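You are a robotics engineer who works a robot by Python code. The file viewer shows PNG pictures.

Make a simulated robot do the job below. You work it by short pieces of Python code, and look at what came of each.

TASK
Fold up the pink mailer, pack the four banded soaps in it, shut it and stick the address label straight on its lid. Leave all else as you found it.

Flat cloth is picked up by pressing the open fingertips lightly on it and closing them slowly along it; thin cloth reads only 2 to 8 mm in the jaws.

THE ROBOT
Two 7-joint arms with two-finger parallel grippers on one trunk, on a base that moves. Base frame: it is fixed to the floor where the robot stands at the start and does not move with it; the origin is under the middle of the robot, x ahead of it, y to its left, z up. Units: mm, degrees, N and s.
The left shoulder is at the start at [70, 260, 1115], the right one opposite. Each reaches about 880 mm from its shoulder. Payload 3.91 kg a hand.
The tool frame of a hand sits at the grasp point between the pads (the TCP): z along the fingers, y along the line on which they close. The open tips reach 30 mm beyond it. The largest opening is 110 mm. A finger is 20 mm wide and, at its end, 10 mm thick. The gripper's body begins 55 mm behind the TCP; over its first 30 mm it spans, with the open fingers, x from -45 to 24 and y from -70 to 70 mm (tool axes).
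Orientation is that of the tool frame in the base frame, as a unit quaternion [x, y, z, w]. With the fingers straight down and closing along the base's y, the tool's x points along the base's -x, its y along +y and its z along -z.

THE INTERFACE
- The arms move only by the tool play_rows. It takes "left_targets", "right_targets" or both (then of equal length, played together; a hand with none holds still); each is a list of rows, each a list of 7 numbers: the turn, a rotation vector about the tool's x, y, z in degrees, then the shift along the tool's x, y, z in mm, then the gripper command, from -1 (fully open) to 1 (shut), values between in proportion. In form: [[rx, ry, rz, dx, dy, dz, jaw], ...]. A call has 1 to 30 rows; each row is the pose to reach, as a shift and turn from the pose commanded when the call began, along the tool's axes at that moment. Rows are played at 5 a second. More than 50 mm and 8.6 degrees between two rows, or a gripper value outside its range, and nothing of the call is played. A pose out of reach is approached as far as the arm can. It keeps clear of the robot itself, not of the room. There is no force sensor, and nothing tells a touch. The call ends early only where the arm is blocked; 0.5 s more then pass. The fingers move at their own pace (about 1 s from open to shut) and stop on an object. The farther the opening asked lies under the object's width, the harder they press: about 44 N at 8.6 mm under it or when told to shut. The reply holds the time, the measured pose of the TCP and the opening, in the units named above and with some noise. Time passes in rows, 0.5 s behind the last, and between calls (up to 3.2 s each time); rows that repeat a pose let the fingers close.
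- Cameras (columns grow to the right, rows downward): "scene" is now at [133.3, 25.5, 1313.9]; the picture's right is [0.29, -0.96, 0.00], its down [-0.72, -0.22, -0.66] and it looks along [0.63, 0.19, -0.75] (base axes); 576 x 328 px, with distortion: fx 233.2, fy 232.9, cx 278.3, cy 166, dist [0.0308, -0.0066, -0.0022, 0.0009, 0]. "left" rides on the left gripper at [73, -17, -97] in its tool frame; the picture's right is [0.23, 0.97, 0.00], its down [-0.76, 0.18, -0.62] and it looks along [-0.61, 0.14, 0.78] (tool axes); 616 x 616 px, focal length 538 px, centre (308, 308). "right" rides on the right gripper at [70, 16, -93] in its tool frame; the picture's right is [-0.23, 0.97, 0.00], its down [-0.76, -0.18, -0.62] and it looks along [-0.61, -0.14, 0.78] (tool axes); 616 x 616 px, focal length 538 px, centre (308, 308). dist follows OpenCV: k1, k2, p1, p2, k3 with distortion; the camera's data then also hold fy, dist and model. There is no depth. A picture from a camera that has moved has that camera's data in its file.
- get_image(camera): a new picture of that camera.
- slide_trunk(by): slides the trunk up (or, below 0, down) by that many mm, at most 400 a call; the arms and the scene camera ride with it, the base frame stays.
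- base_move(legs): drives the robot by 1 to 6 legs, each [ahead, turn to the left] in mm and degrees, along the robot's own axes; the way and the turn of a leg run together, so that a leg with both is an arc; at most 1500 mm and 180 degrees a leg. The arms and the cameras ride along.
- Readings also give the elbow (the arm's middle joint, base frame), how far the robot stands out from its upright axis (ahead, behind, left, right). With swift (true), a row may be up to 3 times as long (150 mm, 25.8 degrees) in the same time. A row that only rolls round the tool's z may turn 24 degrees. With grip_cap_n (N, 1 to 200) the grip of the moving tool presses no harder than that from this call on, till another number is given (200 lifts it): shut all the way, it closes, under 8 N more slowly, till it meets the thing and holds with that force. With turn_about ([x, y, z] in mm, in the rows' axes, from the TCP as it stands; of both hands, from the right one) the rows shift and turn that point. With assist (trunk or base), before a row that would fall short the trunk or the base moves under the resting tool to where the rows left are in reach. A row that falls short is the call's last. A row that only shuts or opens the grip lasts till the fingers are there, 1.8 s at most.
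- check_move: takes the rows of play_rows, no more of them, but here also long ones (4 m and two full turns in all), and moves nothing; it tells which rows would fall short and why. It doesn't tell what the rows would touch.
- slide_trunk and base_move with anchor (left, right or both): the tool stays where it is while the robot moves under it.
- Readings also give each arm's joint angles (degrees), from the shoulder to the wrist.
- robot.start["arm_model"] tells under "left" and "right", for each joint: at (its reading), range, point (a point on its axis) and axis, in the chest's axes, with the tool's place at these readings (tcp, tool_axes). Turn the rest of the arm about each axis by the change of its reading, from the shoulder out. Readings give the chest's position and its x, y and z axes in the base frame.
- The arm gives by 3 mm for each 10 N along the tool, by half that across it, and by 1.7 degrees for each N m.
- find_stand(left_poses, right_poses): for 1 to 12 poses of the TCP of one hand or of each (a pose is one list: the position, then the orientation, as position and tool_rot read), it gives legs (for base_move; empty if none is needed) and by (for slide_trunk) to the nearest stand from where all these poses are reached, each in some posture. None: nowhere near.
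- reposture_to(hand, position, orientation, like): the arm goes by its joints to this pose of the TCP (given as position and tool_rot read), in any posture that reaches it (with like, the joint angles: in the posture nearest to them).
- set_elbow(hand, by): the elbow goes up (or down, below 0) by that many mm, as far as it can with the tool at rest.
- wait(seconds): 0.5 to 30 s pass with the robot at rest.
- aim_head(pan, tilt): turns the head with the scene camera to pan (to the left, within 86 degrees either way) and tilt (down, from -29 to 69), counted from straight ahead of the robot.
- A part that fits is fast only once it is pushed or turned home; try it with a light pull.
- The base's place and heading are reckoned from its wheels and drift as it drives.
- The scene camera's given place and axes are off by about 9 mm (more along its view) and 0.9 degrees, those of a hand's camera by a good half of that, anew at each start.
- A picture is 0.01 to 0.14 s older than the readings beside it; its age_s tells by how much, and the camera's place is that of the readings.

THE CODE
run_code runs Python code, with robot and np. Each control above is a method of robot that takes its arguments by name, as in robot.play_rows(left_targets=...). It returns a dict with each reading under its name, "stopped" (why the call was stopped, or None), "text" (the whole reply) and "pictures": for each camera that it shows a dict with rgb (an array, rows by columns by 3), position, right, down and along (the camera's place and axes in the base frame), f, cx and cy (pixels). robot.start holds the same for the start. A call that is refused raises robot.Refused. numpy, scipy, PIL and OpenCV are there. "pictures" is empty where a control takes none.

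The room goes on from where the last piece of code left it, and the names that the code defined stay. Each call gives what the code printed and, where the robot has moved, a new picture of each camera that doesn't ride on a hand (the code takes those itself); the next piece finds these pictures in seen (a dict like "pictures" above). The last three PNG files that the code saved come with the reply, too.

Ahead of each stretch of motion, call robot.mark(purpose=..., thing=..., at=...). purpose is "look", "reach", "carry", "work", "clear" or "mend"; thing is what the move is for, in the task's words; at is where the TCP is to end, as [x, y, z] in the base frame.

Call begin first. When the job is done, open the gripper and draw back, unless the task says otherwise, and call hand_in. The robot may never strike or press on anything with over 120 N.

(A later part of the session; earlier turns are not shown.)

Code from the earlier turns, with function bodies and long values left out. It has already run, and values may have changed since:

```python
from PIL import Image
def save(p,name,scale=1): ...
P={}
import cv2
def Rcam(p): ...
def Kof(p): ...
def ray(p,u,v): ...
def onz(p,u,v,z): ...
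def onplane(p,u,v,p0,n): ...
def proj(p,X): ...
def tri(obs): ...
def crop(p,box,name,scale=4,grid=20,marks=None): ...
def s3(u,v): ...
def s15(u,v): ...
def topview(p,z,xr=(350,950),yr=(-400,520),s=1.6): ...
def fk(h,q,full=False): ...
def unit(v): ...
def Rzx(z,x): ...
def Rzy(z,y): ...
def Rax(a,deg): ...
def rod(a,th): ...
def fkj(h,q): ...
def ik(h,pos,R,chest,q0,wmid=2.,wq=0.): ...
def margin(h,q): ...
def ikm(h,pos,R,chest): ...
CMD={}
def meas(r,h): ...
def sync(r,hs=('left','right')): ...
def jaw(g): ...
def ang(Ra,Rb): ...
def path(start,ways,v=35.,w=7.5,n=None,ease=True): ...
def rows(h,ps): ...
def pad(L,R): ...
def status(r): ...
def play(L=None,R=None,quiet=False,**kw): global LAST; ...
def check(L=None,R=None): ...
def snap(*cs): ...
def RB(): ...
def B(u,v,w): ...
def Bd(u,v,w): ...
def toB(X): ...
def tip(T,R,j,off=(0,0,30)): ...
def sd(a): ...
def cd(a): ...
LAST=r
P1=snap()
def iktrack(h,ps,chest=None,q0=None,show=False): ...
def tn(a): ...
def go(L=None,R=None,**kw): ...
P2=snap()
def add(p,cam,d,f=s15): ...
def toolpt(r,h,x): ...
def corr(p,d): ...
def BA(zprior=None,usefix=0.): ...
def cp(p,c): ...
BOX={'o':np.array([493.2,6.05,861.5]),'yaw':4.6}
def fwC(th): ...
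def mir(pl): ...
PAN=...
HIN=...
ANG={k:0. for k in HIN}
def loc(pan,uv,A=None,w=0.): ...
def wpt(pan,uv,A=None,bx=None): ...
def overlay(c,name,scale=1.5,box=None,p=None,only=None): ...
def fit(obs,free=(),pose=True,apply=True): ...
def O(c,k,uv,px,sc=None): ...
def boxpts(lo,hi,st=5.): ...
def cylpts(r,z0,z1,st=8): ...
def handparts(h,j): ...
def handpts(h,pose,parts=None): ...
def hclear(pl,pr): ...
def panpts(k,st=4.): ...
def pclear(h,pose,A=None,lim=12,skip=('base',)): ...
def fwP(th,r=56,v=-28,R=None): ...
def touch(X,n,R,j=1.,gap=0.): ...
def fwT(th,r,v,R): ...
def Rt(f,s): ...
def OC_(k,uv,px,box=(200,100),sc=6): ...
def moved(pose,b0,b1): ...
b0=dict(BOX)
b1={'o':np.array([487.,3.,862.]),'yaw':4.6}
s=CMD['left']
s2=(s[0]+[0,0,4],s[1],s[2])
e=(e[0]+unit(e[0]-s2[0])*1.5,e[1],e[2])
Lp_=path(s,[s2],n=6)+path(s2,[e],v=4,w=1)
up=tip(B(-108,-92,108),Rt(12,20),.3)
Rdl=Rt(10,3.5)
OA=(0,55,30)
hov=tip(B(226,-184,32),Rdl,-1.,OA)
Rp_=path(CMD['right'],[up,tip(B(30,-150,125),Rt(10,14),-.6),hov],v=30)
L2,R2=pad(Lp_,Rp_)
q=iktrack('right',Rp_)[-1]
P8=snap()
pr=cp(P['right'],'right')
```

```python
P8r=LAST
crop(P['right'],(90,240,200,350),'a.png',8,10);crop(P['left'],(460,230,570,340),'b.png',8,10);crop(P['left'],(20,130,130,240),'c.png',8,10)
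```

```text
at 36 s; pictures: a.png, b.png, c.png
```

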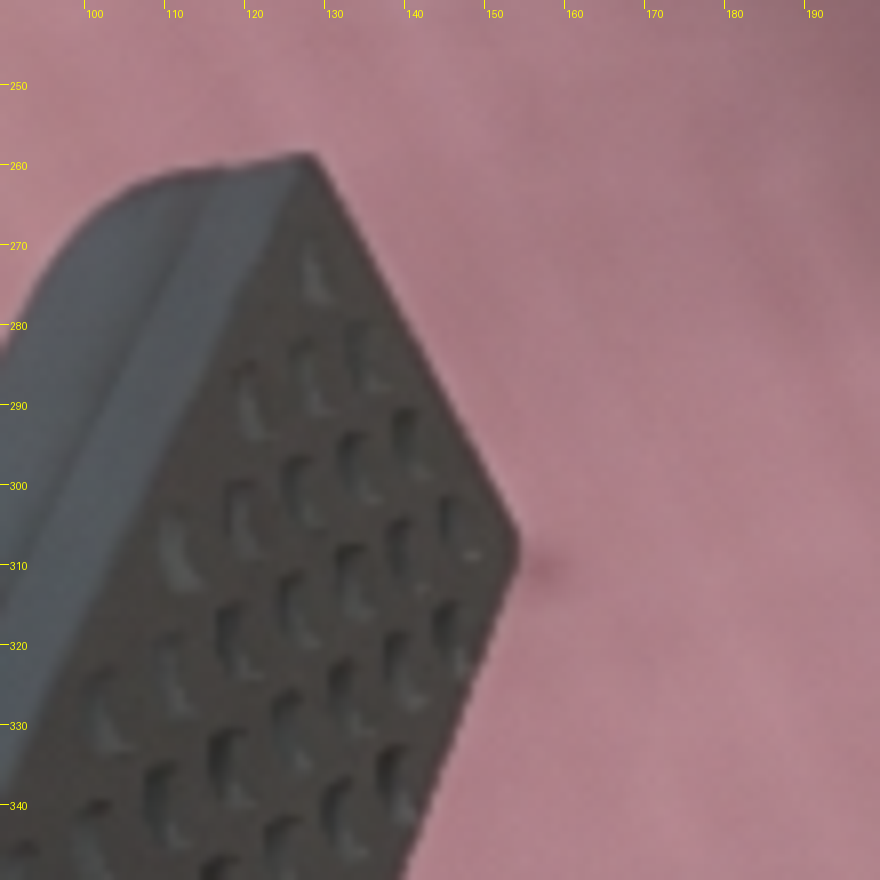

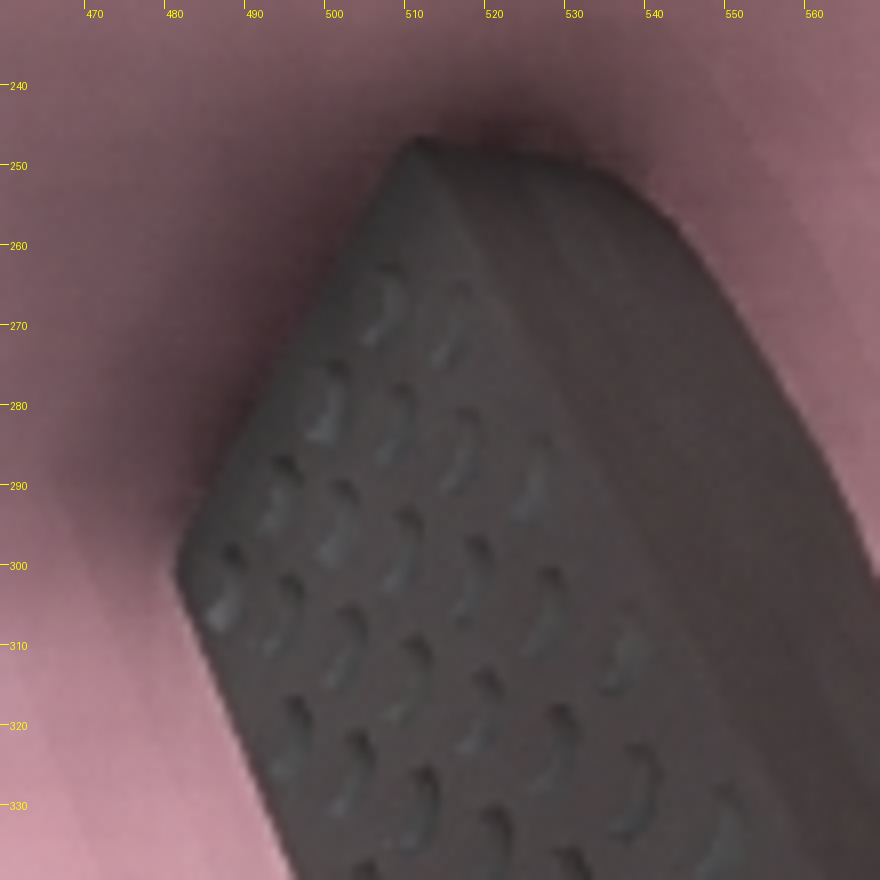

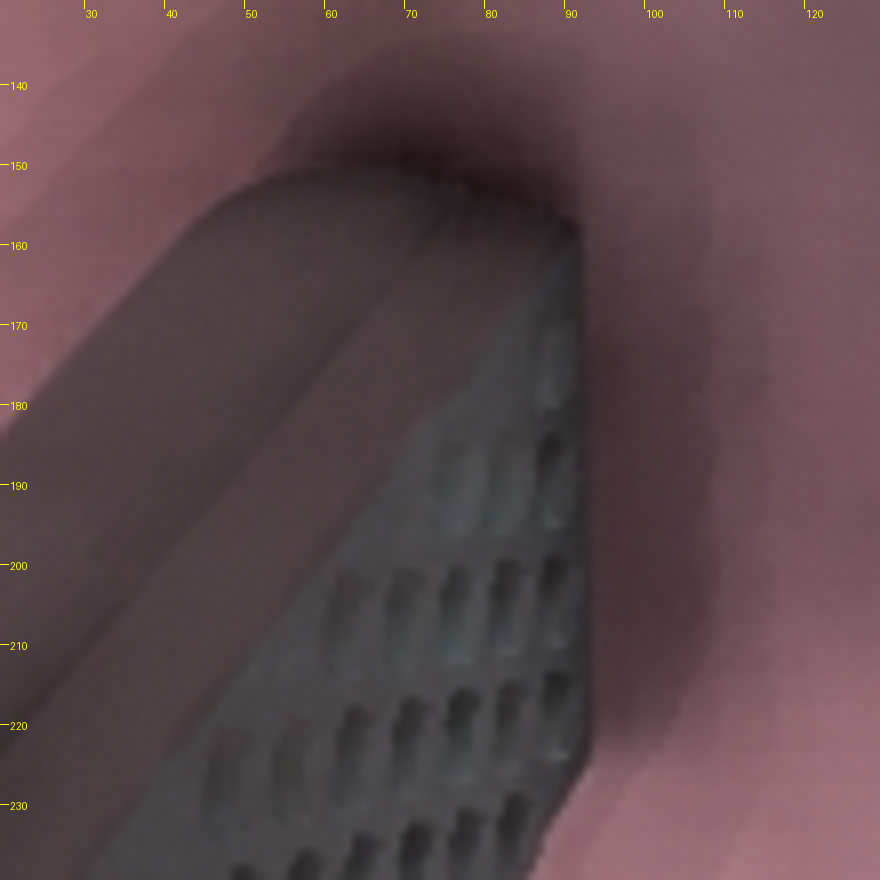

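```python
gR=P8r['right_finger_gap']/2;gL=P8r['left_finger_gap']/2
FIX=[(P8['right'],'right',toolpt(P8r,'right',x),*px) for x,px in(((10,gR,30),(510.5,176.5)),((-10,gR,30),(511,240)),((10,-gR,30),(128.5,257.5)),((-10,-gR,30),(155,308)))]
FIX+=[(P8['left'],'left',toolpt(P8r,'left',x),*px) for x,px in(((10,gL,30),(511,246)),((-10,gL,30),(481,300.5)),((10,-gL,30),(92,157.5)),((-10,-gL,30),(93.5,223)))]
DC,z0,PTS,rms=BA(zprior=862,usefix=1.)
print({k:np.round(v,2).tolist() for k,v in DC.items()},z0,rms)
for p,c,X,u,v in FIX: print(c,proj(cp(p,c),X)[0]-[u,v])
c4=np.mean([PTS[k] for k in('baseBL','baseBR','baseFL','baseFR')],0);d=PTS['innerBL']+PTS['innerFL']-PTS['innerBR']-PTS['innerFR'];yw=np.degrees(np.arctan2(-d[0],d[1]));print(c4,yw)
for k,v in PTS.items(): print(k,(Rax([0,0,1],-yw)@np.r_[v-c4,0])[:2],end='; ')
print()
fit([OC_('base',(40.2,-115),(949,638)),OC_('iL',(70.7,268.3),(208,517)),OC_('iL',(-70.7,268.3),(133,762)),OC_('iR',(70.7,-268.3),(1262,620)),OC_('iR',(-70.7,-268.3),(1348,899)),OC_('dR',(268,-172),(1008,322)),OC_('dL',(268,172),(437,277)),
O('left','base',(25.5,115),(906,288)),O('left','base',(55.5,115),(890,432)),O('right','dR',(211.5,-172),(571,220)),O('right','eBR',(142.5,-165),(619,491)),O('right','eBR',(130,-190.5),(724,511))])
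pr=cp(P['right'],'right')
for k,a in {'dust corner':(571,220),'dust edge':(512,2),'crease1':(195,2),'crease2':(415,512),'lidcrease':(205,570),'earroot':(447,516),'earcrease':(495,638)}.items(): print(k,toB(onz(pr,*s15(*a),862)))
```

```text
{'left': [0.62, -2.29, 2.26, -0.04, -0.04, 0.0], 'right': [-1.9, -3.36, -14.85, 0.02, -0.4, 0.22], 'scene': [13.31, 1.13, 4.28, 0.04, -0.34, 0.18]} 861.5956344218945 0.7994378405323128
right [-0.8  0.2]
right [-1.   0.1]
right [-0.3 -0.9]
right [0.7 0.4]
left [ 0.2 -1.4]
left [-0.9  0.9]
left [ 0.4 -0.7]
left [0.3 4.4]
[492.9   6.4] 4.306261194543437
baseBL [ 78.3 119. ]; baseBR [  78.2 -118.4]; baseFL [-78.3 117.9]; baseFR [ -78.2 -118.5]; dot1 [93.5 45.3]; dot2 [-120.1  -74.2]; dot3 [-115.7 -127.9]; dustL1 [211.2 172. ]; dustL2 [267.3 171.4]; dustR1 [ 210.7 -170. ]; dustR2 [ 267.6 -170.7]; earBL2 [129.3 190. ]; earBL3 [142.1 164.8]; earFL [-129.6  188.9]; earFR [-129.2 -189.7]; innerBL [ 70.8 267.7]; innerBR [  70.4 -266.3]; innerFL [-70.5 267. ]; innerFR [ -70.  -266.6]; notch [-137.    -1.7]; sBL [ 40.1 114.4]; sBR [  39.9 -113.9]; sFL [-40.9 114.1]; sFR [ -40.7 -114.1]; wallFL [-147.3  115.8]; wallFR [-147.5 -117.2]; 
pose [500.4   5.5 862. ] 10.27 {} res [0.9 0.1 0.3 1.  1.  0.7 0.3 1.6 4.4 2.3 2.6 5.5]
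dust corner [ 211.7 -171.3    0. ]
dust edge [ 255.6 -171.5    0. ]
crease1 [ 276.7 -111.     0. ]
crease2 [ 149.5 -110.6    0. ]
lidcrease [147.1 -43.2   0. ]
earroot [ 146.  -118.6    0. ]
earcrease [ 101.7 -117.9    0. ]
at 36 s; pictures: none, as the robot has not moved
```

```python
def err(h): return meas(LAST,h)[0]-CMD[h][0]
def off(pose,d): return (pose[0]+np.array(d,float),pose[1],pose[2])
def tipof(h,o=(0,0,30),m=True):
    p,R=meas(LAST,h) if m else CMD[h][:2];return toB(p+R@np.array(o,float))
eR=err('right');print(eR,tipof('left'))
Rdl=Rt(11,3.);OA=(-10,54.6,30)  # lowest pad corner
ways=[off(tip(B(216,-179,8),Rdl,-1.,OA),-eR),off(tip(B(216,-176,-3.0),Rdl,-1.,OA),-eR)]
Rp_=path(CMD['right'],ways[:1],v=8,w=2);Rp_+=path(Rp_[-1],ways[1:],v=3,ease=False)
Rh3=Rzx([0,0,-1],[cd(168),sd(168),0])
pL=tipof('left')
hold2=tip(B(-30,20,-10.5),Rh3,-1.)
Lp_=path(CMD['left'],[tip(B(pL[0]-3,pL[1]-1,7),CMD['left'][1],-1.),tip(B(-27,21,7),Rh3,-1.)],v=14,w=3);Lp_+=path(Lp_[-1],[hold2],v=5,ease=False)
print(pclear('left',tip(B(-30,20,0),Rh3,-1.),lim=25),len(Lp_),len(Rp_))
robot.mark(purpose='reach',thing='pink mailer base and lid flap edge',at=Rp_[-1][0].tolist())
go(Lp_,Rp_)
print(tipof('right',OA),tipof('right',(-10,64.6,30)),tipof('right',(-10,-54.6,30)))
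P9=snap();overlay('right','b.png');overlay('left','c.png')
```

```text
[-1.4  3.   2.3] [19.1 38.1  0.5]
{'f-/front': 14.7, 'body/front': 18.2} 10 12
right hand would fall short: row 6, 7, 8, 9, 10, 11, 12 (row 6: joint 3 at its end (1 is at the shoulder); short by 4.0 mm and 1.0 degrees; another posture of the arm reaches the last pose; with assist the robot looks for a place from which the rows are in reach)
NOT PLAYED
[ 182.3 -200.9   32.6] [ 181.3 -210.8   32. ] [193.6 -92.5  39.1]
at 36 s; pictures: scene, b.png, c.png
```

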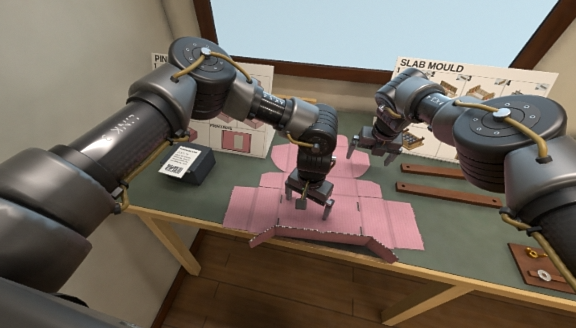

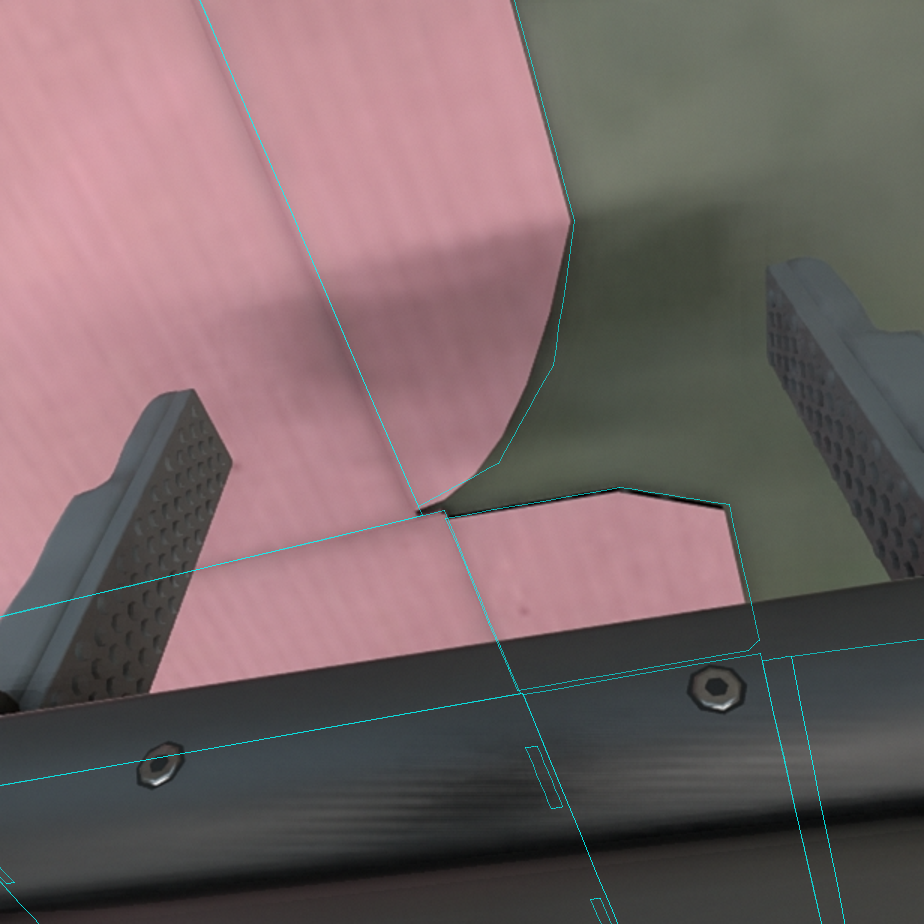

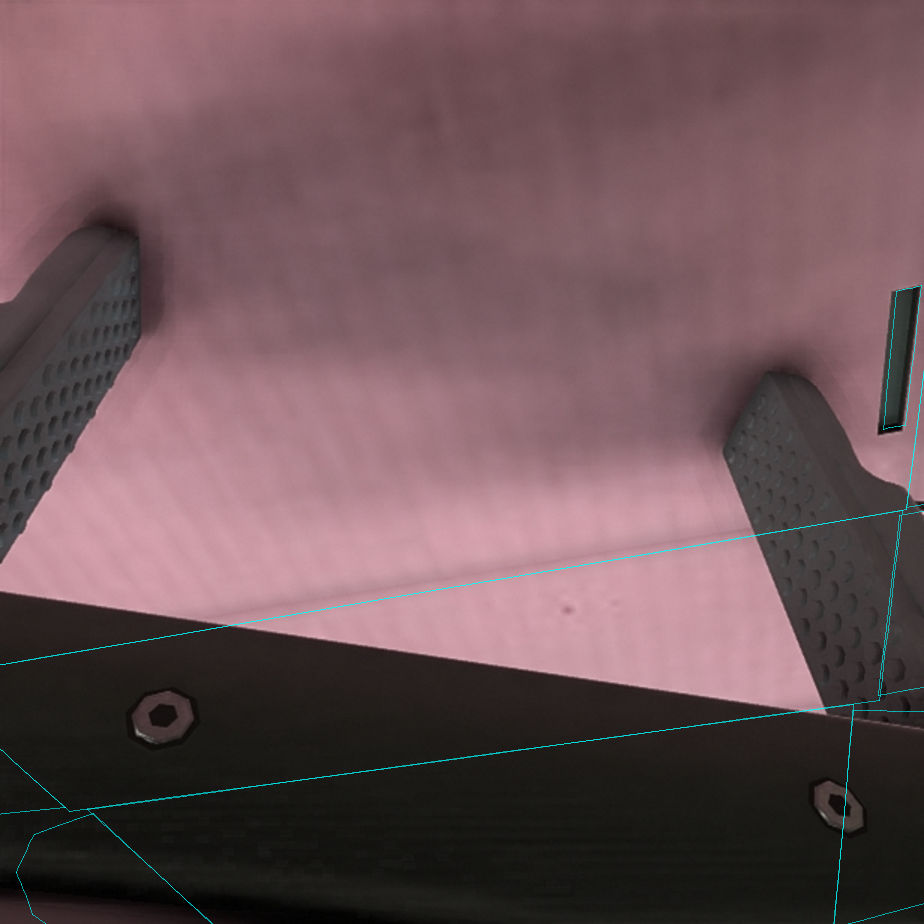

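```python
Rdl=Rt(18,3.2)
ways=[off(tip(B(217,-179,8),Rdl,-1.,OA),-eR),off(tip(B(217,-176,-3.0),Rdl,-1.,OA),-eR)]
Rp_=path(CMD['right'],ways[:1],v=8,w=2);Rp_+=path(Rp_[-1],ways[1:],v=3,ease=False)
print(iktrack('right',Rp_)[-1])
robot.mark(purpose='reach',thing='pink mailer base and lid flap edge',at=Rp_[-1][0].tolist())
go(Lp_,Rp_)
print(tipof('right',OA),tipof('right',(-10,64.6,30)),tipof('right',(-10,-54.6,30)))
P9=snap();overlay('right','b.png');overlay('left','c.png')
```

```text
(array([  83.3,   -8.3, -125.9,   25.4,  -48.8,   19.8,  -50.8]), 0.2, 0.0, 14.713614738154003)
every row is in reach
left at [468.8  19.4 892.7] err [ 1.5 -0.5 11.2] aerr 0.7 gap 109.8 q [  90.    0. -113.   93.  -67.   -2.  170.]
right at [734.9 -78.3 894.8] err [-2.6  1.7  3.4] aerr 0.3 gap 109.2 q [  85.   -7. -127.   29.  -48.   19.  -48.]
chest [-2.3, 1.6, 1264.2] t 38.2 stopped None
[ 215.6 -177.2   -1.6] [ 215.6 -187.2   -2.1] [215.7 -68.2   4. ]
at 38 s; pictures: scene, b.png, c.png
```

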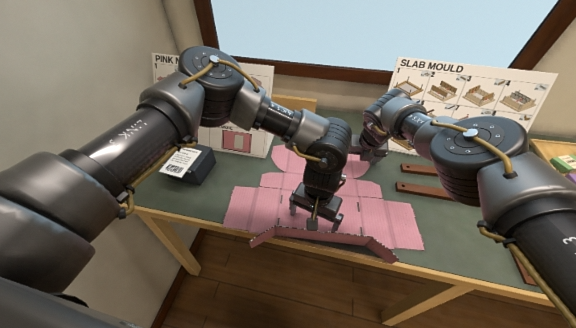

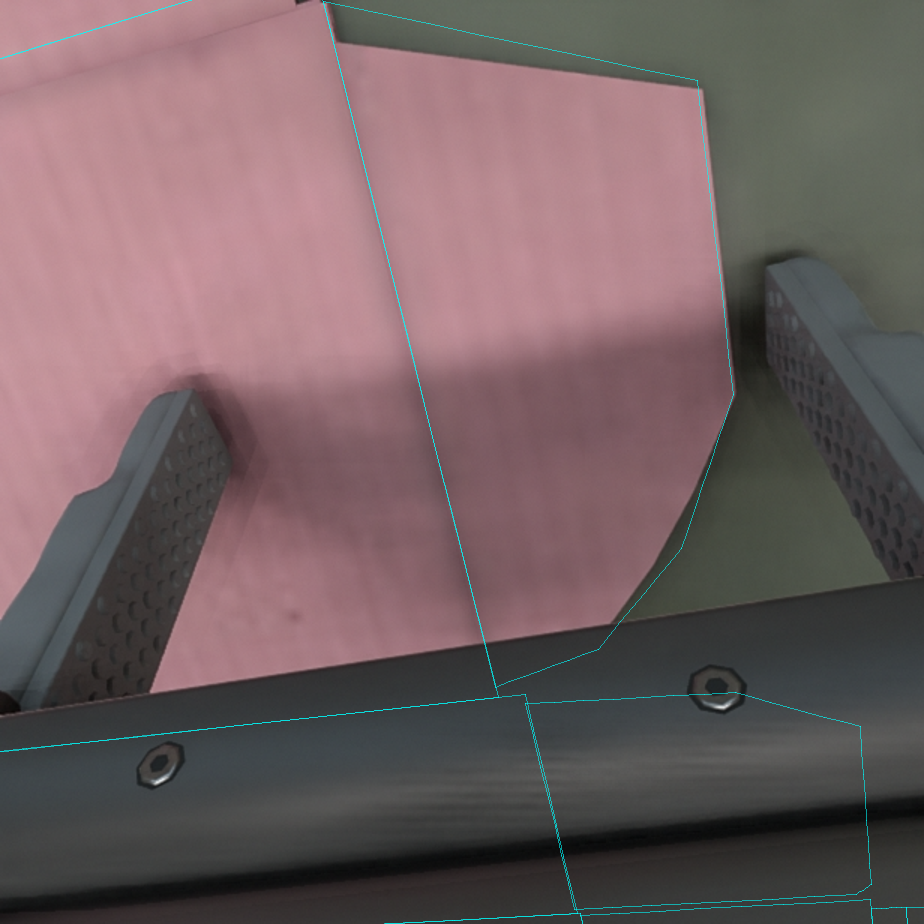

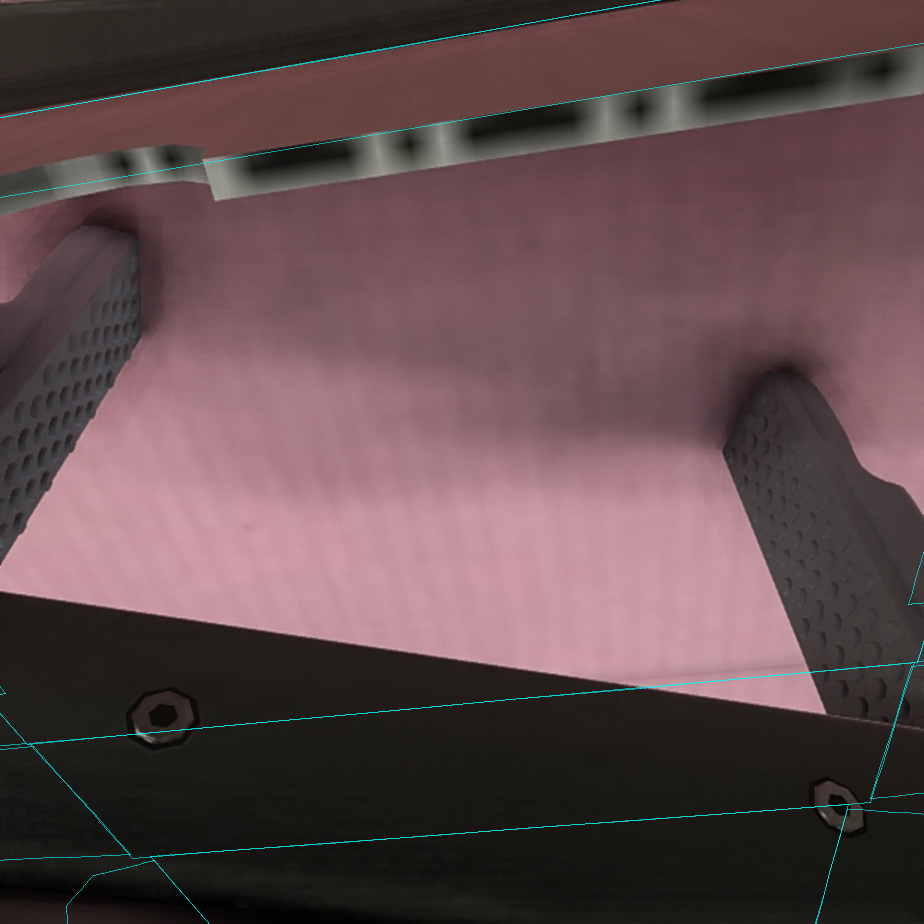

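```python
eR=np.array([-2.,1.7,2.3])
def dl(ph,Rr): return off(tip(B(217,-110.8-Rr*cd(ph),-2.6+Rr*sd(ph)),Rdl,-1.,OA),-eR)
Rp_=path(CMD['right'],[dl(0,58.3)],n=3,ease=False)
Rp_+=path(Rp_[-1],[dl(4,58.2),dl(10,58),dl(20,57.6),dl(35,57)],v=4.5)
robot.mark(purpose='work',thing='pink mailer lid side flap',at=Rp_[-1][0].tolist())
go(None,Rp_)
print(tipof('right',OA))
PA=snap();ANG['dR']=35;overlay('right','b.png');overlay('scene','a.png',6,(200,100,460,290))
```

```text
every row is in reach
left at [468.7  19.5 892.7] err [ 1.4 -0.4 11.2] aerr 0.7 gap 109.8 q [  90.    0. -113.   93.  -67.   -2.  171.]
right at [733.1 -60.7 924.6] err [-1.7 -0.2  0.2] aerr 0.2 gap 109.3 q [  88.   -8. -125.   32.  -51.   18.  -47.]
chest [-2.0, 1.6, 1264.2] t 42.1 stopped None
[ 217.1 -159.3   27.8]
at 42 s; pictures: scene, b.png, a.png
```

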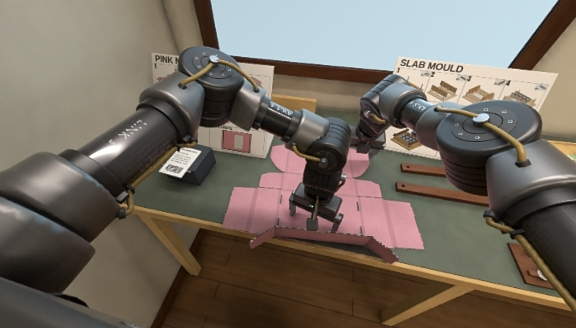

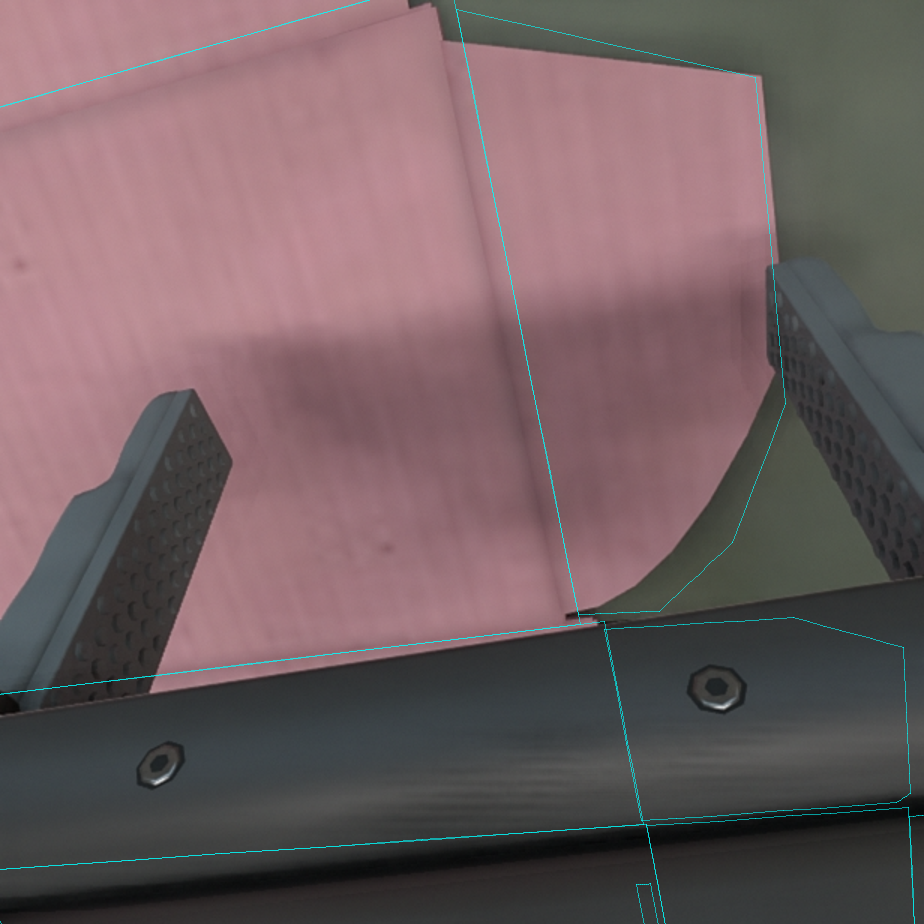

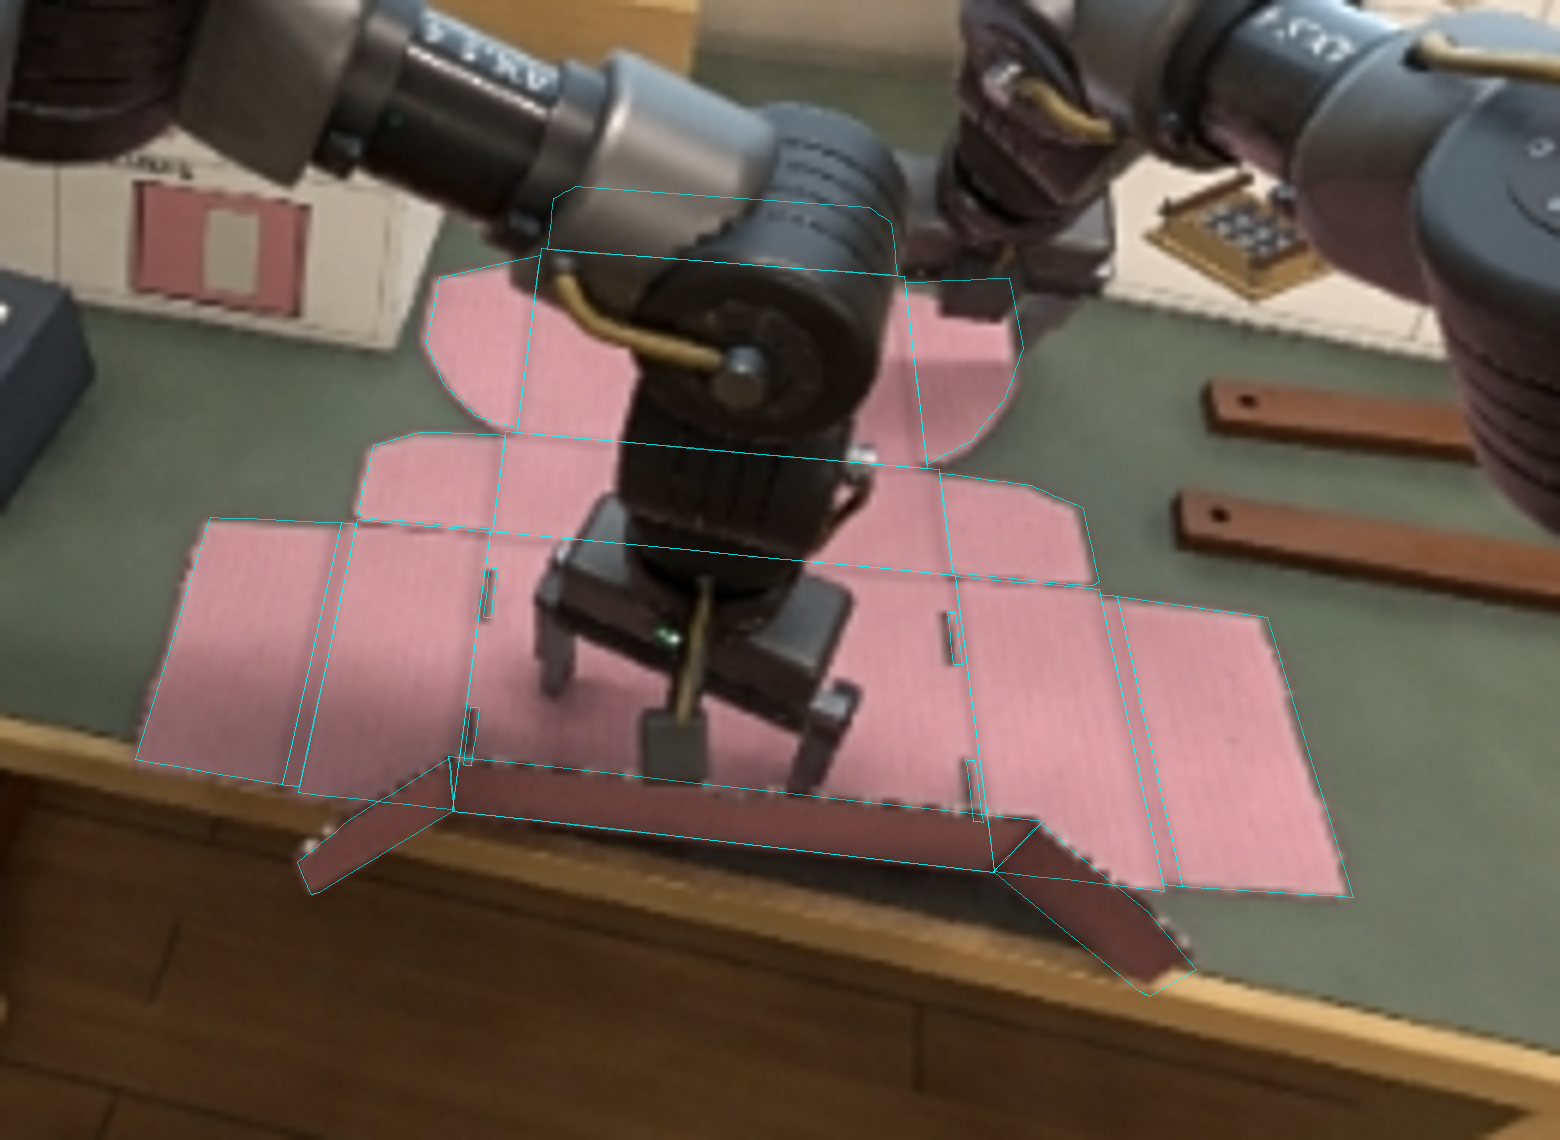

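```python
PAN['dL']=[(150,111),(151.6,120),(156.4,130),(165.5,141),(177.5,151),(193.6,161),(211.5,171.4),(267.5,171.4),(287,111)]
PAN['lid']=[(147.5,111),(294,111),(294,-111),(147.5,-111)];PAN['tuck']=[(294,106),(345,106),(359,92),(359,-92),(345,-106),(294,-106)]
PAN['dR']=mir(PAN['dL']);HIN['lid']=('back',(147.5,0),(0,-1));HIN['tuck']=('lid',(294,0),(0,-1));HIN['dL']=('lid',(0,111),(1,0));HIN['dR']=('lid',(0,-111),(-1,0))
PP={k:panpts(k) for k in PAN}
fit([O('right','lid',(294,-111),(434,6)),O('right','dR',(287,-111),(442,40)),O('right','dR',(267.5,-171.4),(761,76)),O('right','dR',(150,-111),(566,615)),O('right','dR',(211.5,-171.4),(775,372)),OC_('iL',(70.7,267.5),(208,517)),OC_('iL',(-70.7,267.5),(133,762)),OC_('iR',(70.7,-267),(1260,618)),OC_('iR',(-70.7,-267),(1348,897)),OC_('dL',(267.5,171.4),(435,277))],free=('dR',))
ps=cp(P1['scene'],'scene')
SL=[onz(ps,*s3(1114,440),860),onz(ps,*s3(1520,516),860)];print(SL,tri([(cp(P1['right'],'right'),*s15(458,594)),(ps,*s3(1114,440))]))
def Rt2(f,g):  # lean g to the right about u, then f forward about v; camera on the far side
    return RB()@Rax([0,-1,0],f)@Rax([1,0,0],g)@Rzx([0,0,-1],[1,0,0])
print(Rt2(18,3)[:,2],Rdl[:,2],tipof('right',OA))
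E0=loc('dR',[(221,-171.4)],w=-1.)[0];print('edge',E0)
def spat(A,f,g,s,uf=221):
    A2=dict(ANG);A2.update(A);E=loc('dR',[(uf,-171.4)],A2,w=-1.)[0]
    return off(tip(B(*E),Rt2(f,g),-1.,(-6,54.6,30-s)),-eR*np.array([.7,.3,.3]))
c0=CMD['right'];print('now in tool',c0[1].T@(B(*E0)-meas(LAST,'right')[0]))
seq=[({'dR':35},18,14,4),({'dR':37},18,28,10),({'dR':40},18,42,20),({'dR':41,'back':15,'lid':7},19,45,22),({'dR':42,'back':32,'lid':16},21,47,22),({'dR':43,'back':48,'lid':25},24,48,22),({'dR':44,'back':64,'lid':33},27,48,22)]
ways=[spat(*x) for x in seq];hL=(meas(LAST,'left')[0],CMD['left'][1],-1.)
for x,wv in zip(seq,ways): print(x,toB(wv[0]),hclear(hL,wv),pclear('right',wv,x[0],lim=15),pclear('left',hL,x[0]),max(v[:,0].max() for v in handpts('right',wv).values()).round())
Rp_=path(CMD['right'],ways,v=14,w=6);print(len(Rp_));c=check(None,Rp_)
```

```text
pose [501.6   8.2 862. ] 10.42 {'dR': 21.3} res [2.1 4.2 5.9 2.4 7.4 0.4 0.8 1.  1.4 0.2]
[array([ 836.7, -124.3,  860. ]), array([ 835. , -544.4,  860. ])] (array([ 867.7, -130.8,  833.8]), [0.5, 0.5])
[ 0.3  0.1 -0.9] [ 0.3  0.1 -0.9] [ 215.  -162.3   27.8]
edge [ 221.  -167.6   21. ]
now in tool [-6.2 60.3 38.3]
({'dR': 35}, 18, 14, 4) [ 216.1 -115.1   71.5] (140.3, 'wrist', 'body') {'f+/dR': 0.8} {} 821.0
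({'dR': 37}, 18, 28, 10) [ 214.6 -121.8   77.9] (155.6, 'body', 'body') {'f+/dR': 1.0} {} 831.0
({'dR': 40}, 18, 42, 20) [ 214.4 -124.8   81. ] (164.9, 'body', 'body') {'f+/dR': 0.7} {} 842.0
({'dR': 41, 'back': 15, 'lid': 7}, 19, 45, 22) [ 191.3 -125.   124.5] (146.7, 'body', 'body') {'f+/dR': 2.7} {} 820.0
({'dR': 42, 'back': 32, 'lid': 16}, 21, 47, 22) [ 147.3 -125.9  161.5] (122.0, 'body', 'body') {'f+/dR': 1.1} {} 776.0
({'dR': 43, 'back': 48, 'lid': 25}, 24, 48, 22) [  95.6 -126.   177. ] (82.7, 'wrist', 'f-') {'f+/dR': 0.5} {} 722.0
({'dR': 44, 'back': 64, 'lid': 33}, 27, 48, 22) [  44.7 -125.3  172.8] (43.5, 'body', 'f-') {'f+/dR': 0.5} {} 667.0
26
every row is in reach
at 42 s; pictures: scene
```

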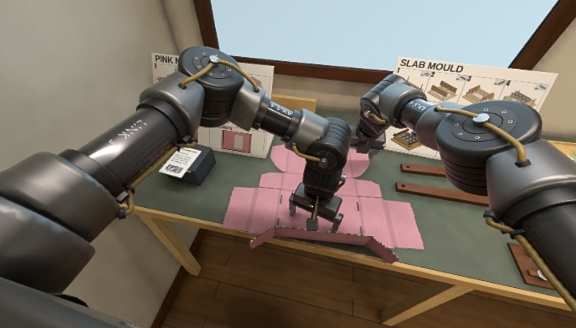

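```python
crop(P['right'],(460,140,580,300),'a.png',7,10)
pr=cp(P['right'],'right');pr9=cp(P9['right'],'right')
for k,a,b in(('lidcorner',(434,6),None),('root far',(442,40),(336,42)),('root near',(566,615),None),('dot',(387,548),(294,616))):
    print(k,toB(onz(pr,*s15(*a),862)),None if b is None else toB(onz(pr9,*s15(*b),862)))
for a in((761,76),(775,372)):
    for w in(0,10,20,25,30,35):
        X=toB(onz(pr,*s15(*a),862+w));print(a,w,X,'r %.1f'%np.hypot(X[1]+111,w))
for a in((703,90),(736,394)): print(toB(onz(pr9,*s15(*a),862)))
```

```text
lidcorner [ 294.6 -110.9    0. ] None
root far [ 288.2 -111.1    0. ] [ 286.4 -115.7    0. ]
root near [ 149.2 -111.6    0. ] None
dot [176. -69.   0.] [174.6 -72.3   0. ]
(761, 76) 0 [ 266.6 -172.3    0. ] r 61.3
(761, 76) 10 [ 266.3 -170.2   10. ] r 60.0
(761, 76) 20 [ 266.1 -168.2   20. ] r 60.6
(761, 76) 25 [ 266.  -167.1   25. ] r 61.4
(761, 76) 30 [ 265.9 -166.1   30. ] r 62.7
(761, 76) 35 [ 265.8 -165.1   35. ] r 64.4
(775, 372) 0 [ 205.1 -169.4    0. ] r 58.4
(775, 372) 10 [ 208.2 -167.5   10. ] r 57.3
(775, 372) 20 [ 211.3 -165.6   20. ] r 58.1
(775, 372) 25 [ 212.8 -164.6   25. ] r 59.2
(775, 372) 30 [ 214.4 -163.7   30. ] r 60.6
(775, 372) 35 [ 216.  -162.7   35. ] r 62.5
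[ 264.1 -175.9    0. ]
[ 209.3 -175.5    0. ]
at 42 s; pictures: a.png
```

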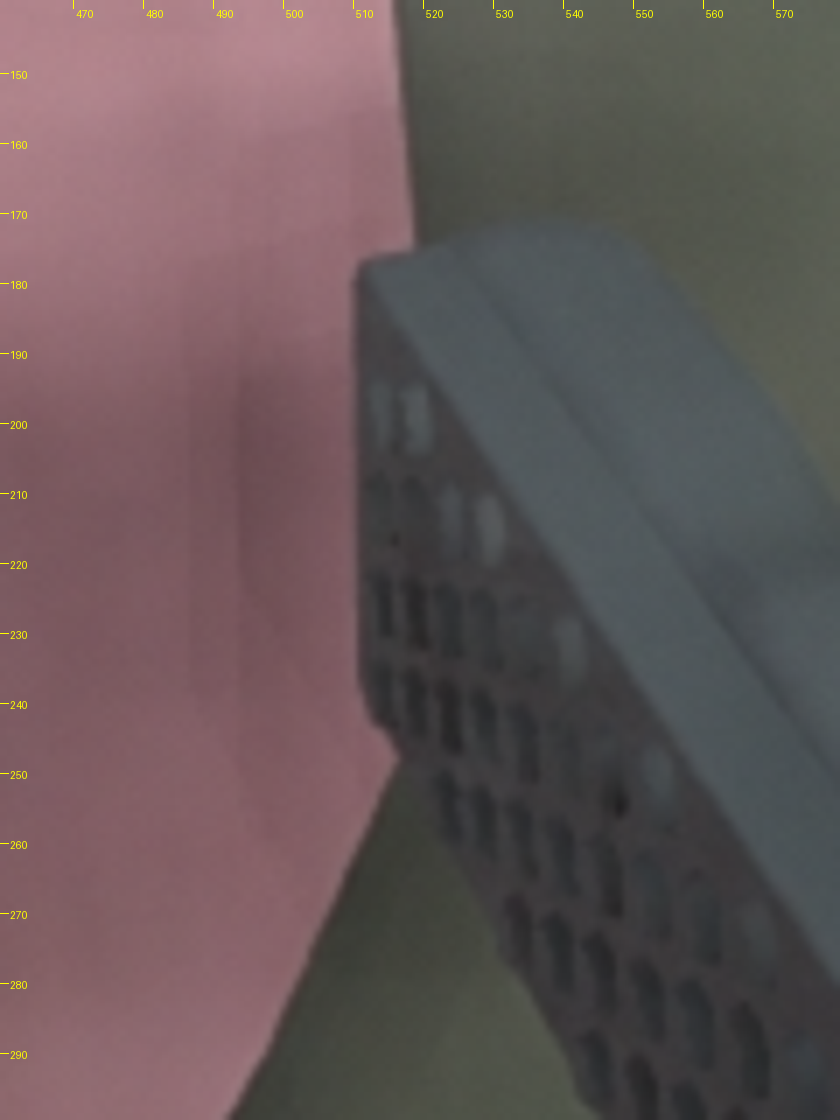

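```python
def pinkmask(p):
    a=p['rgb'].astype(float);return (a[...,0]-a[...,1]>22)&(a[...,0]>80)
def edgepts(p,rows_,x0,x1):
    m=pinkmask(p);out=[]
    for y in rows_:
        xs=np.where(m[y,x0:x1])[0]
        if len(xs):out.append((x0+xs.max()+.5,y))
    return out
eA=edgepts(PA['right'],list(range(60,170,20))+list(range(260,400,12)),300,560)
for ph in(0,10,20,30):
    n=Bd(0,sd(ph),cd(ph));res=[]
    for u,v in eA:
        X=toB(onplane(pr,u,v,B(0,-111.2,0),n));l=np.hypot(X[1]+111.2,X[2])+111
        res.append(cv2.pointPolygonTest(np.array(PAN['dL'],np.float32),(float(X[0]),float(l)),True))
    print(ph,np.array(res))
ims=[Image.fromarray(p['scene']['rgb']).crop((330,125,390,195)).resize((720,840),Image.BICUBIC) for p in(P9,PA)]
im=Image.new('RGB',(1440,840));im.paste(ims[0],(0,0));im.paste(ims[1],(720,0));im.save('a.png')
```

```text
0 [-0.8 -0.5 -0.6 -0.6 -0.7 -0.7 -1.3 -1.5 -1.4 -1.5 -1.3 -1.  -1.2 -1.  -0.9 -1.1 -1.  -1. ]
10 [0.4 0.7 0.6 0.6 0.6 0.5 1.1 0.8 0.7 0.6 0.7 0.9 0.7 0.9 0.9 0.8 0.6 0.5]
20 [-0.2  0.   0.  -0.  -0.1 -0.1  1.9  1.6  1.5  1.5  1.6  1.6  1.4  2.   1.9  1.7  1.8  1.5]
30 [-2.7 -2.5 -2.6 -2.6 -2.6 -2.7  1.3  1.   1.   0.9  1.2  1.3  1.1  1.7  2.1  1.9  2.6  2.2]
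at 42 s; pictures: a.png
```

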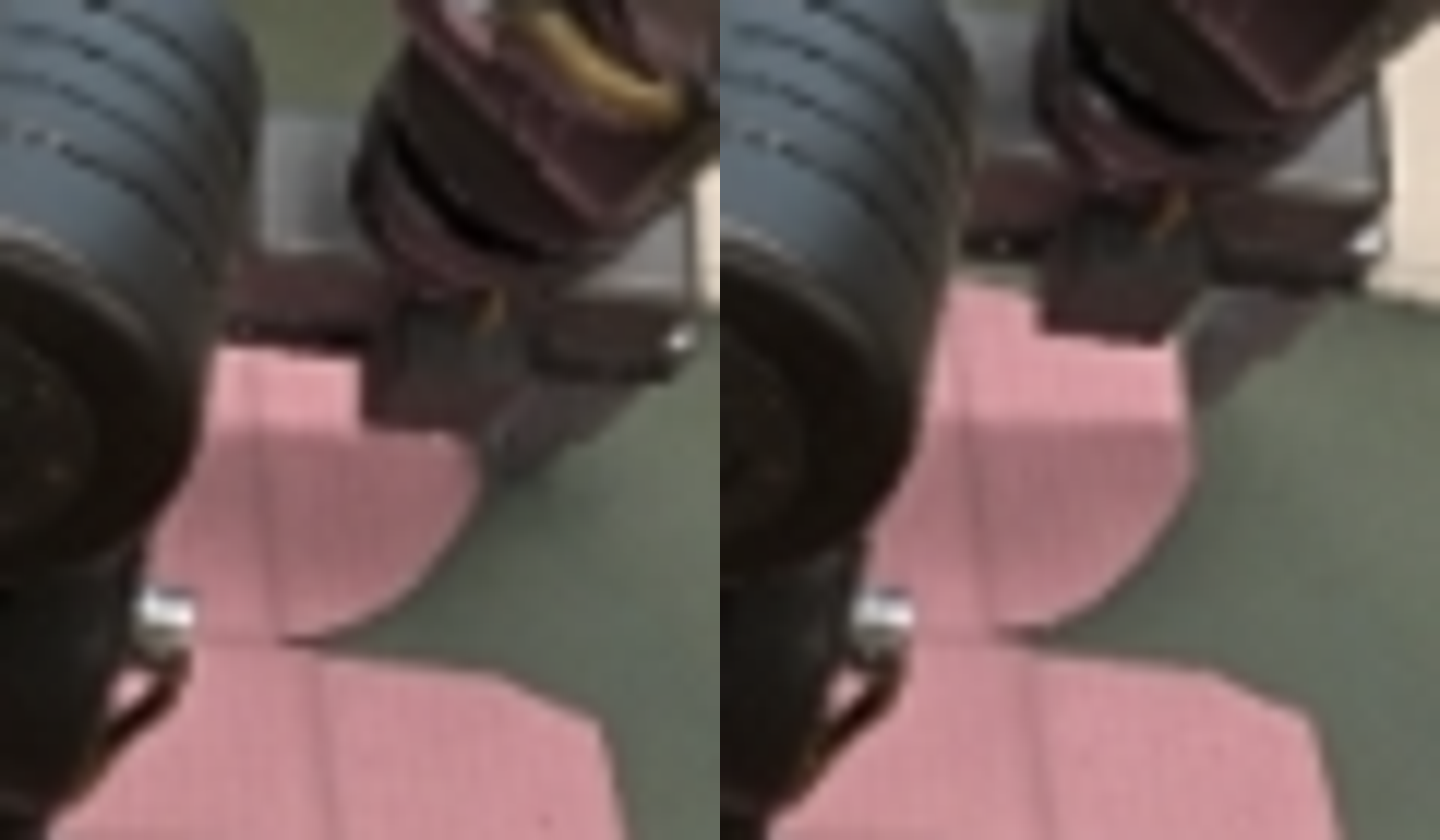

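```python
ANG['dR']=6
OA=(-10,54.6,30);eR=np.array([-2.,0.8,1.2])
Rr_=Rt2(17,17)
Rp_=path(CMD['right'],[off(tip(B(216,-177,20),Rt2(17,10),-1.,OA),-eR),off(tip(B(216,-179,1.2),Rr_,-1.,OA),-eR)],v=7,w=3.5)
print(iktrack('right',Rp_)[-1])
robot.mark(purpose='mend',thing='pink mailer lid side flap',at=Rp_[-1][0].tolist())
go(None,Rp_)
print(tipof('right',OA),tipof('right',(-10,64.6,30)))
PB=snap();overlay('right','b.png')
```

```text
(array([  83.8,   -0.4, -117.1,   29. ,  -45.6,   27.2,  -58.4]), 0.1, 0.0, 22.56289092317687)
every row is in reach
left at [468.7  19.5 892.7] err [ 1.4 -0.4 11.2] aerr 0.7 gap 109.8 q [  90.    0. -113.   93.  -67.   -2.  171.]
right at [737.  -88.7 910.4] err [-0.1 -1.2  2.8] aerr 0.2 gap 109.3 q [  85.    0. -121.   33.  -42.   28.  -54.]
chest [-1.9, 1.4, 1264.3] t 43.7 stopped None
[ 217.6 -181.4    2.9] [ 218.5 -190.9    0.1]
at 44 s; pictures: scene, b.png
```

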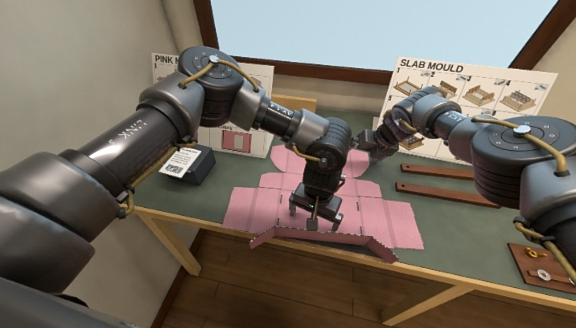

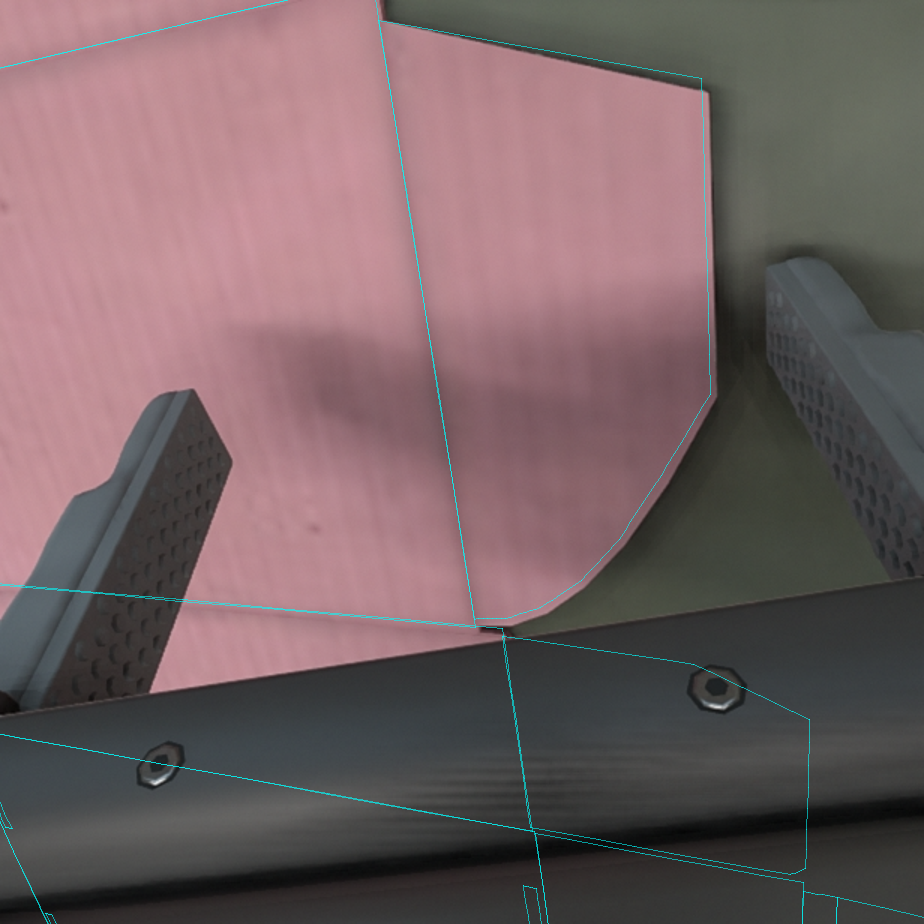

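```python
prb=cp(PB['right'],'right')
for k,a,b in(('far corner',(761,76),(709,92)),('root far',(442,40),(384,21)),('dot',(387,548),(314,528)),('root near',(566,615),(480,628)),('dot2',(20,265),(3,206))):
    X,e=tri([(pr,*s15(*a)),(prb,*s15(*b))]);print(k,toB(X),e)
for k,b in(('root far',(384,21)),('root near',(480,628)),('dot',(314,528))): print(k,toB(onz(prb,*s15(*b),862)))
for b in((709,92),(717,398)):
    for w in(0,3,6,9): print(b,toB(onz(prb,*s15(*b),862+w)))
# shading step across the crease
for nm,p,a,b in(('P9',P9,(200,120),(380,120)),('PA',PA,(230,110),(400,110)),('PB',PB,(200,110),(370,110))):
    im=p['right']['rgb'].astype(float);print(nm,im[a[1]-25:a[1]+25,a[0]-25:a[0]+25].mean((0,1)),im[b[1]-25:b[1]+25,b[0]-25:b[0]+25].mean((0,1)))
crop(PB['right'],(420,40,560,300),'a.png',4,10)
```

```text
far corner [ 265.9 -171.9    2.1] [0.6, 0.6]
root far [ 287.8 -110.7   -3.1] [0.8, 0.8]
dot [175.  -68.9  -0.5] [0.7, 0.7]
root near [ 147.5 -111.7   -1.1] [0.9, 0.9]
dot2 [264.8   1.8  -0.7] [0.7, 0.7]
root far [ 286.6 -112.1    0. ]
root near [ 147.2 -112.2    0. ]
dot [174.5 -69.3   0. ]
(709, 92) [ 265.2 -171.7    0. ]
(709, 92) [ 265.2 -172.     3. ]
(709, 92) [ 265.2 -172.2    6. ]
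(709, 92) [ 265.2 -172.4    9. ]
(717, 398) [ 208.5 -171.9    0. ]
(717, 398) [ 209.5 -172.1    3. ]
(717, 398) [ 210.5 -172.3    6. ]
(717, 398) [ 211.6 -172.6    9. ]
P9 [190.9 143.7 151. ] [181.9 136.9 143.4]
PA [180.3 135.2 141.9] [175.3 131.6 138. ]
PB [196.6 145.5 153.3] [184.2 136.7 143.3]
at 44 s; pictures: a.png
```

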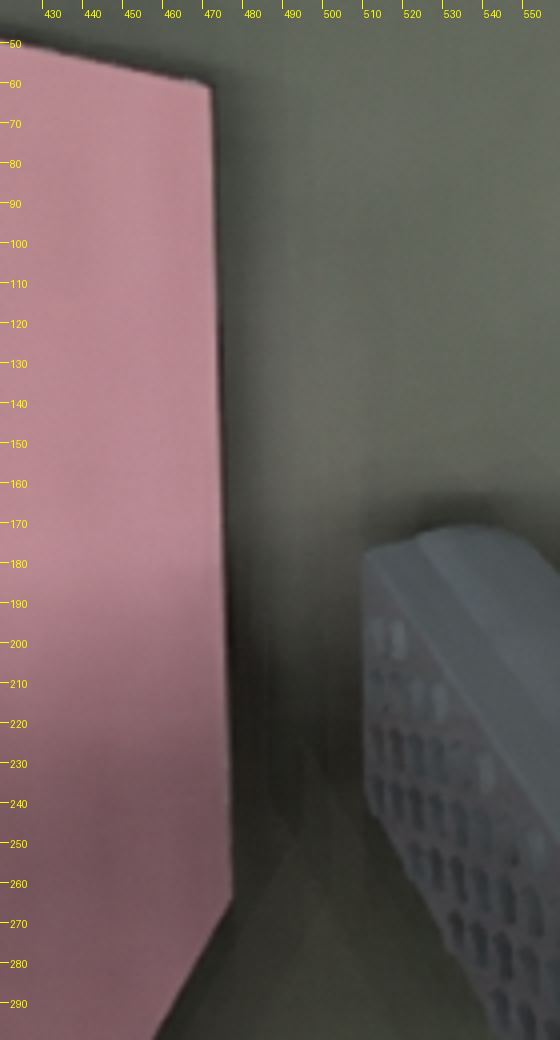

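```python
print('slab top-left',onplane(cp(P2['scene'],'scene'),*s3(1194,170),[0,-124,0],[0,1,0]))
eR=np.array([-1.2,0.,1.3])
def sp(ph,g,s,dl_,f=19,uf=220):
    Rr=60.3-dl_;E=(uf,-112-Rr*cd(ph),-1+Rr*sd(ph))
    return off(tip(B(*E),Rt2(f,g),-1.,(-7,54.6,30-s)),-eR)
w0=off(tip(B(216,-175,-0.8),Rt2(17,14),-1.,OA),-eR);w1=off(tip(B(216,-169,-0.8),Rt2(17,14),-1.,OA),-eR)
seq=[(9,18,3.5,3.5),(16,25,5.5,4.5),(24,33,9,4.5),(32,40,15,4),(40,45,20,3)]
ways=[sp(*x) for x in seq]
for wv in[w0,w1]+ways: print(toB(wv[0]+eR+wv[1]@OA),max(v[:,0].max() for v in handpts('right',wv).values()).round())
Rp_=path(CMD['right'],[w0],n=2)+path(w0,[w1],n=2)+path(w1,ways,v=9,w=3.2)
robot.mark(purpose='work',thing='pink mailer lid side flap',at=Rp_[-1][0].tolist())
go(None,Rp_)
print(tipof('right',OA))
PC=snap();ANG['dR']=40;overlay('right','b.png');overlay('scene','a.png',6,(200,100,460,290))
```

```text
slab top-left [ 981.4 -124.  1120.2]
[ 216.  -175.    -0.8] 824.0
[ 216.  -169.    -0.8] 823.0
[ 218.2 -167.     3.8] 821.0
[ 218.8 -163.3    8.7] 826.0
[ 219.6 -158.1   13.6] 832.0
[ 220.9 -150.1   17. ] 838.0
[ 221.8 -141.8   21.5] 841.0
every row is in reach
STOPPED time: 46.1
left_position: [470.5, 20.7, 892.8]
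left_tool_rot: [0.099, 0.995, 0.0, 0.0]
left_finger_gap: 109.8
left_joint angles: [90.1, 0.5, -113.0, 92.8, -67.0, -1.1, 170.8]
left_elbow: [452.0, 233.5, 1249.9]
right_position: [733.9, -80.9, 917.5]
right_tool_rot: [0.96, 0.117, 0.145, -0.208]
right_finger_gap: 109.3
right_joint angles: [85.2, 5.6, -114.9, 40.4, -39.4, 25.0, -54.4]
right_elbow: [447.7, -269.0, 1218.8]
right joints allow a turn about the tool's z of: [260.0, -140.0]
trunk travel left (down, up): [-774.0, 166.0]
robot x, y, heading: [-2.8, -2.6, 0.0]
stands out: [806.0, 284.0, 327.0, 351.0]
chest position: [0.2, 0.9, 1264.7]
chest axes: [[1.0, 0.0003, -0.0004], [-0.0003, 1.0, -0.0004], [0.0004, 0.0004, 1.0]]
head pan, tilt: [17.0, 48.5]
stopped in row 10 (left hand): the arm was blocked; the commanded pose is now the measured one
left at [470.5  20.7 892.8] err [ 3.2  0.8 11.3] aerr 0.6 gap 109.8 q [  90.    0. -113.   93.  -67.   -1.  171.]
right at [733.9 -80.9 917.5] err [  0.4  -5.1 -24.5] aerr 22.4 gap 109.3 q [  85.    6. -115.   40.  -39.   25.  -54.]
chest [0.2, 0.9, 1264.7] t 46.1 stopped stopped in row 10 (left hand): the arm was blocked; the commanded pose is now the measured one
[ 218.6 -168.4    6.1]
at 46 s; pictures: scene, b.png, a.png
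```

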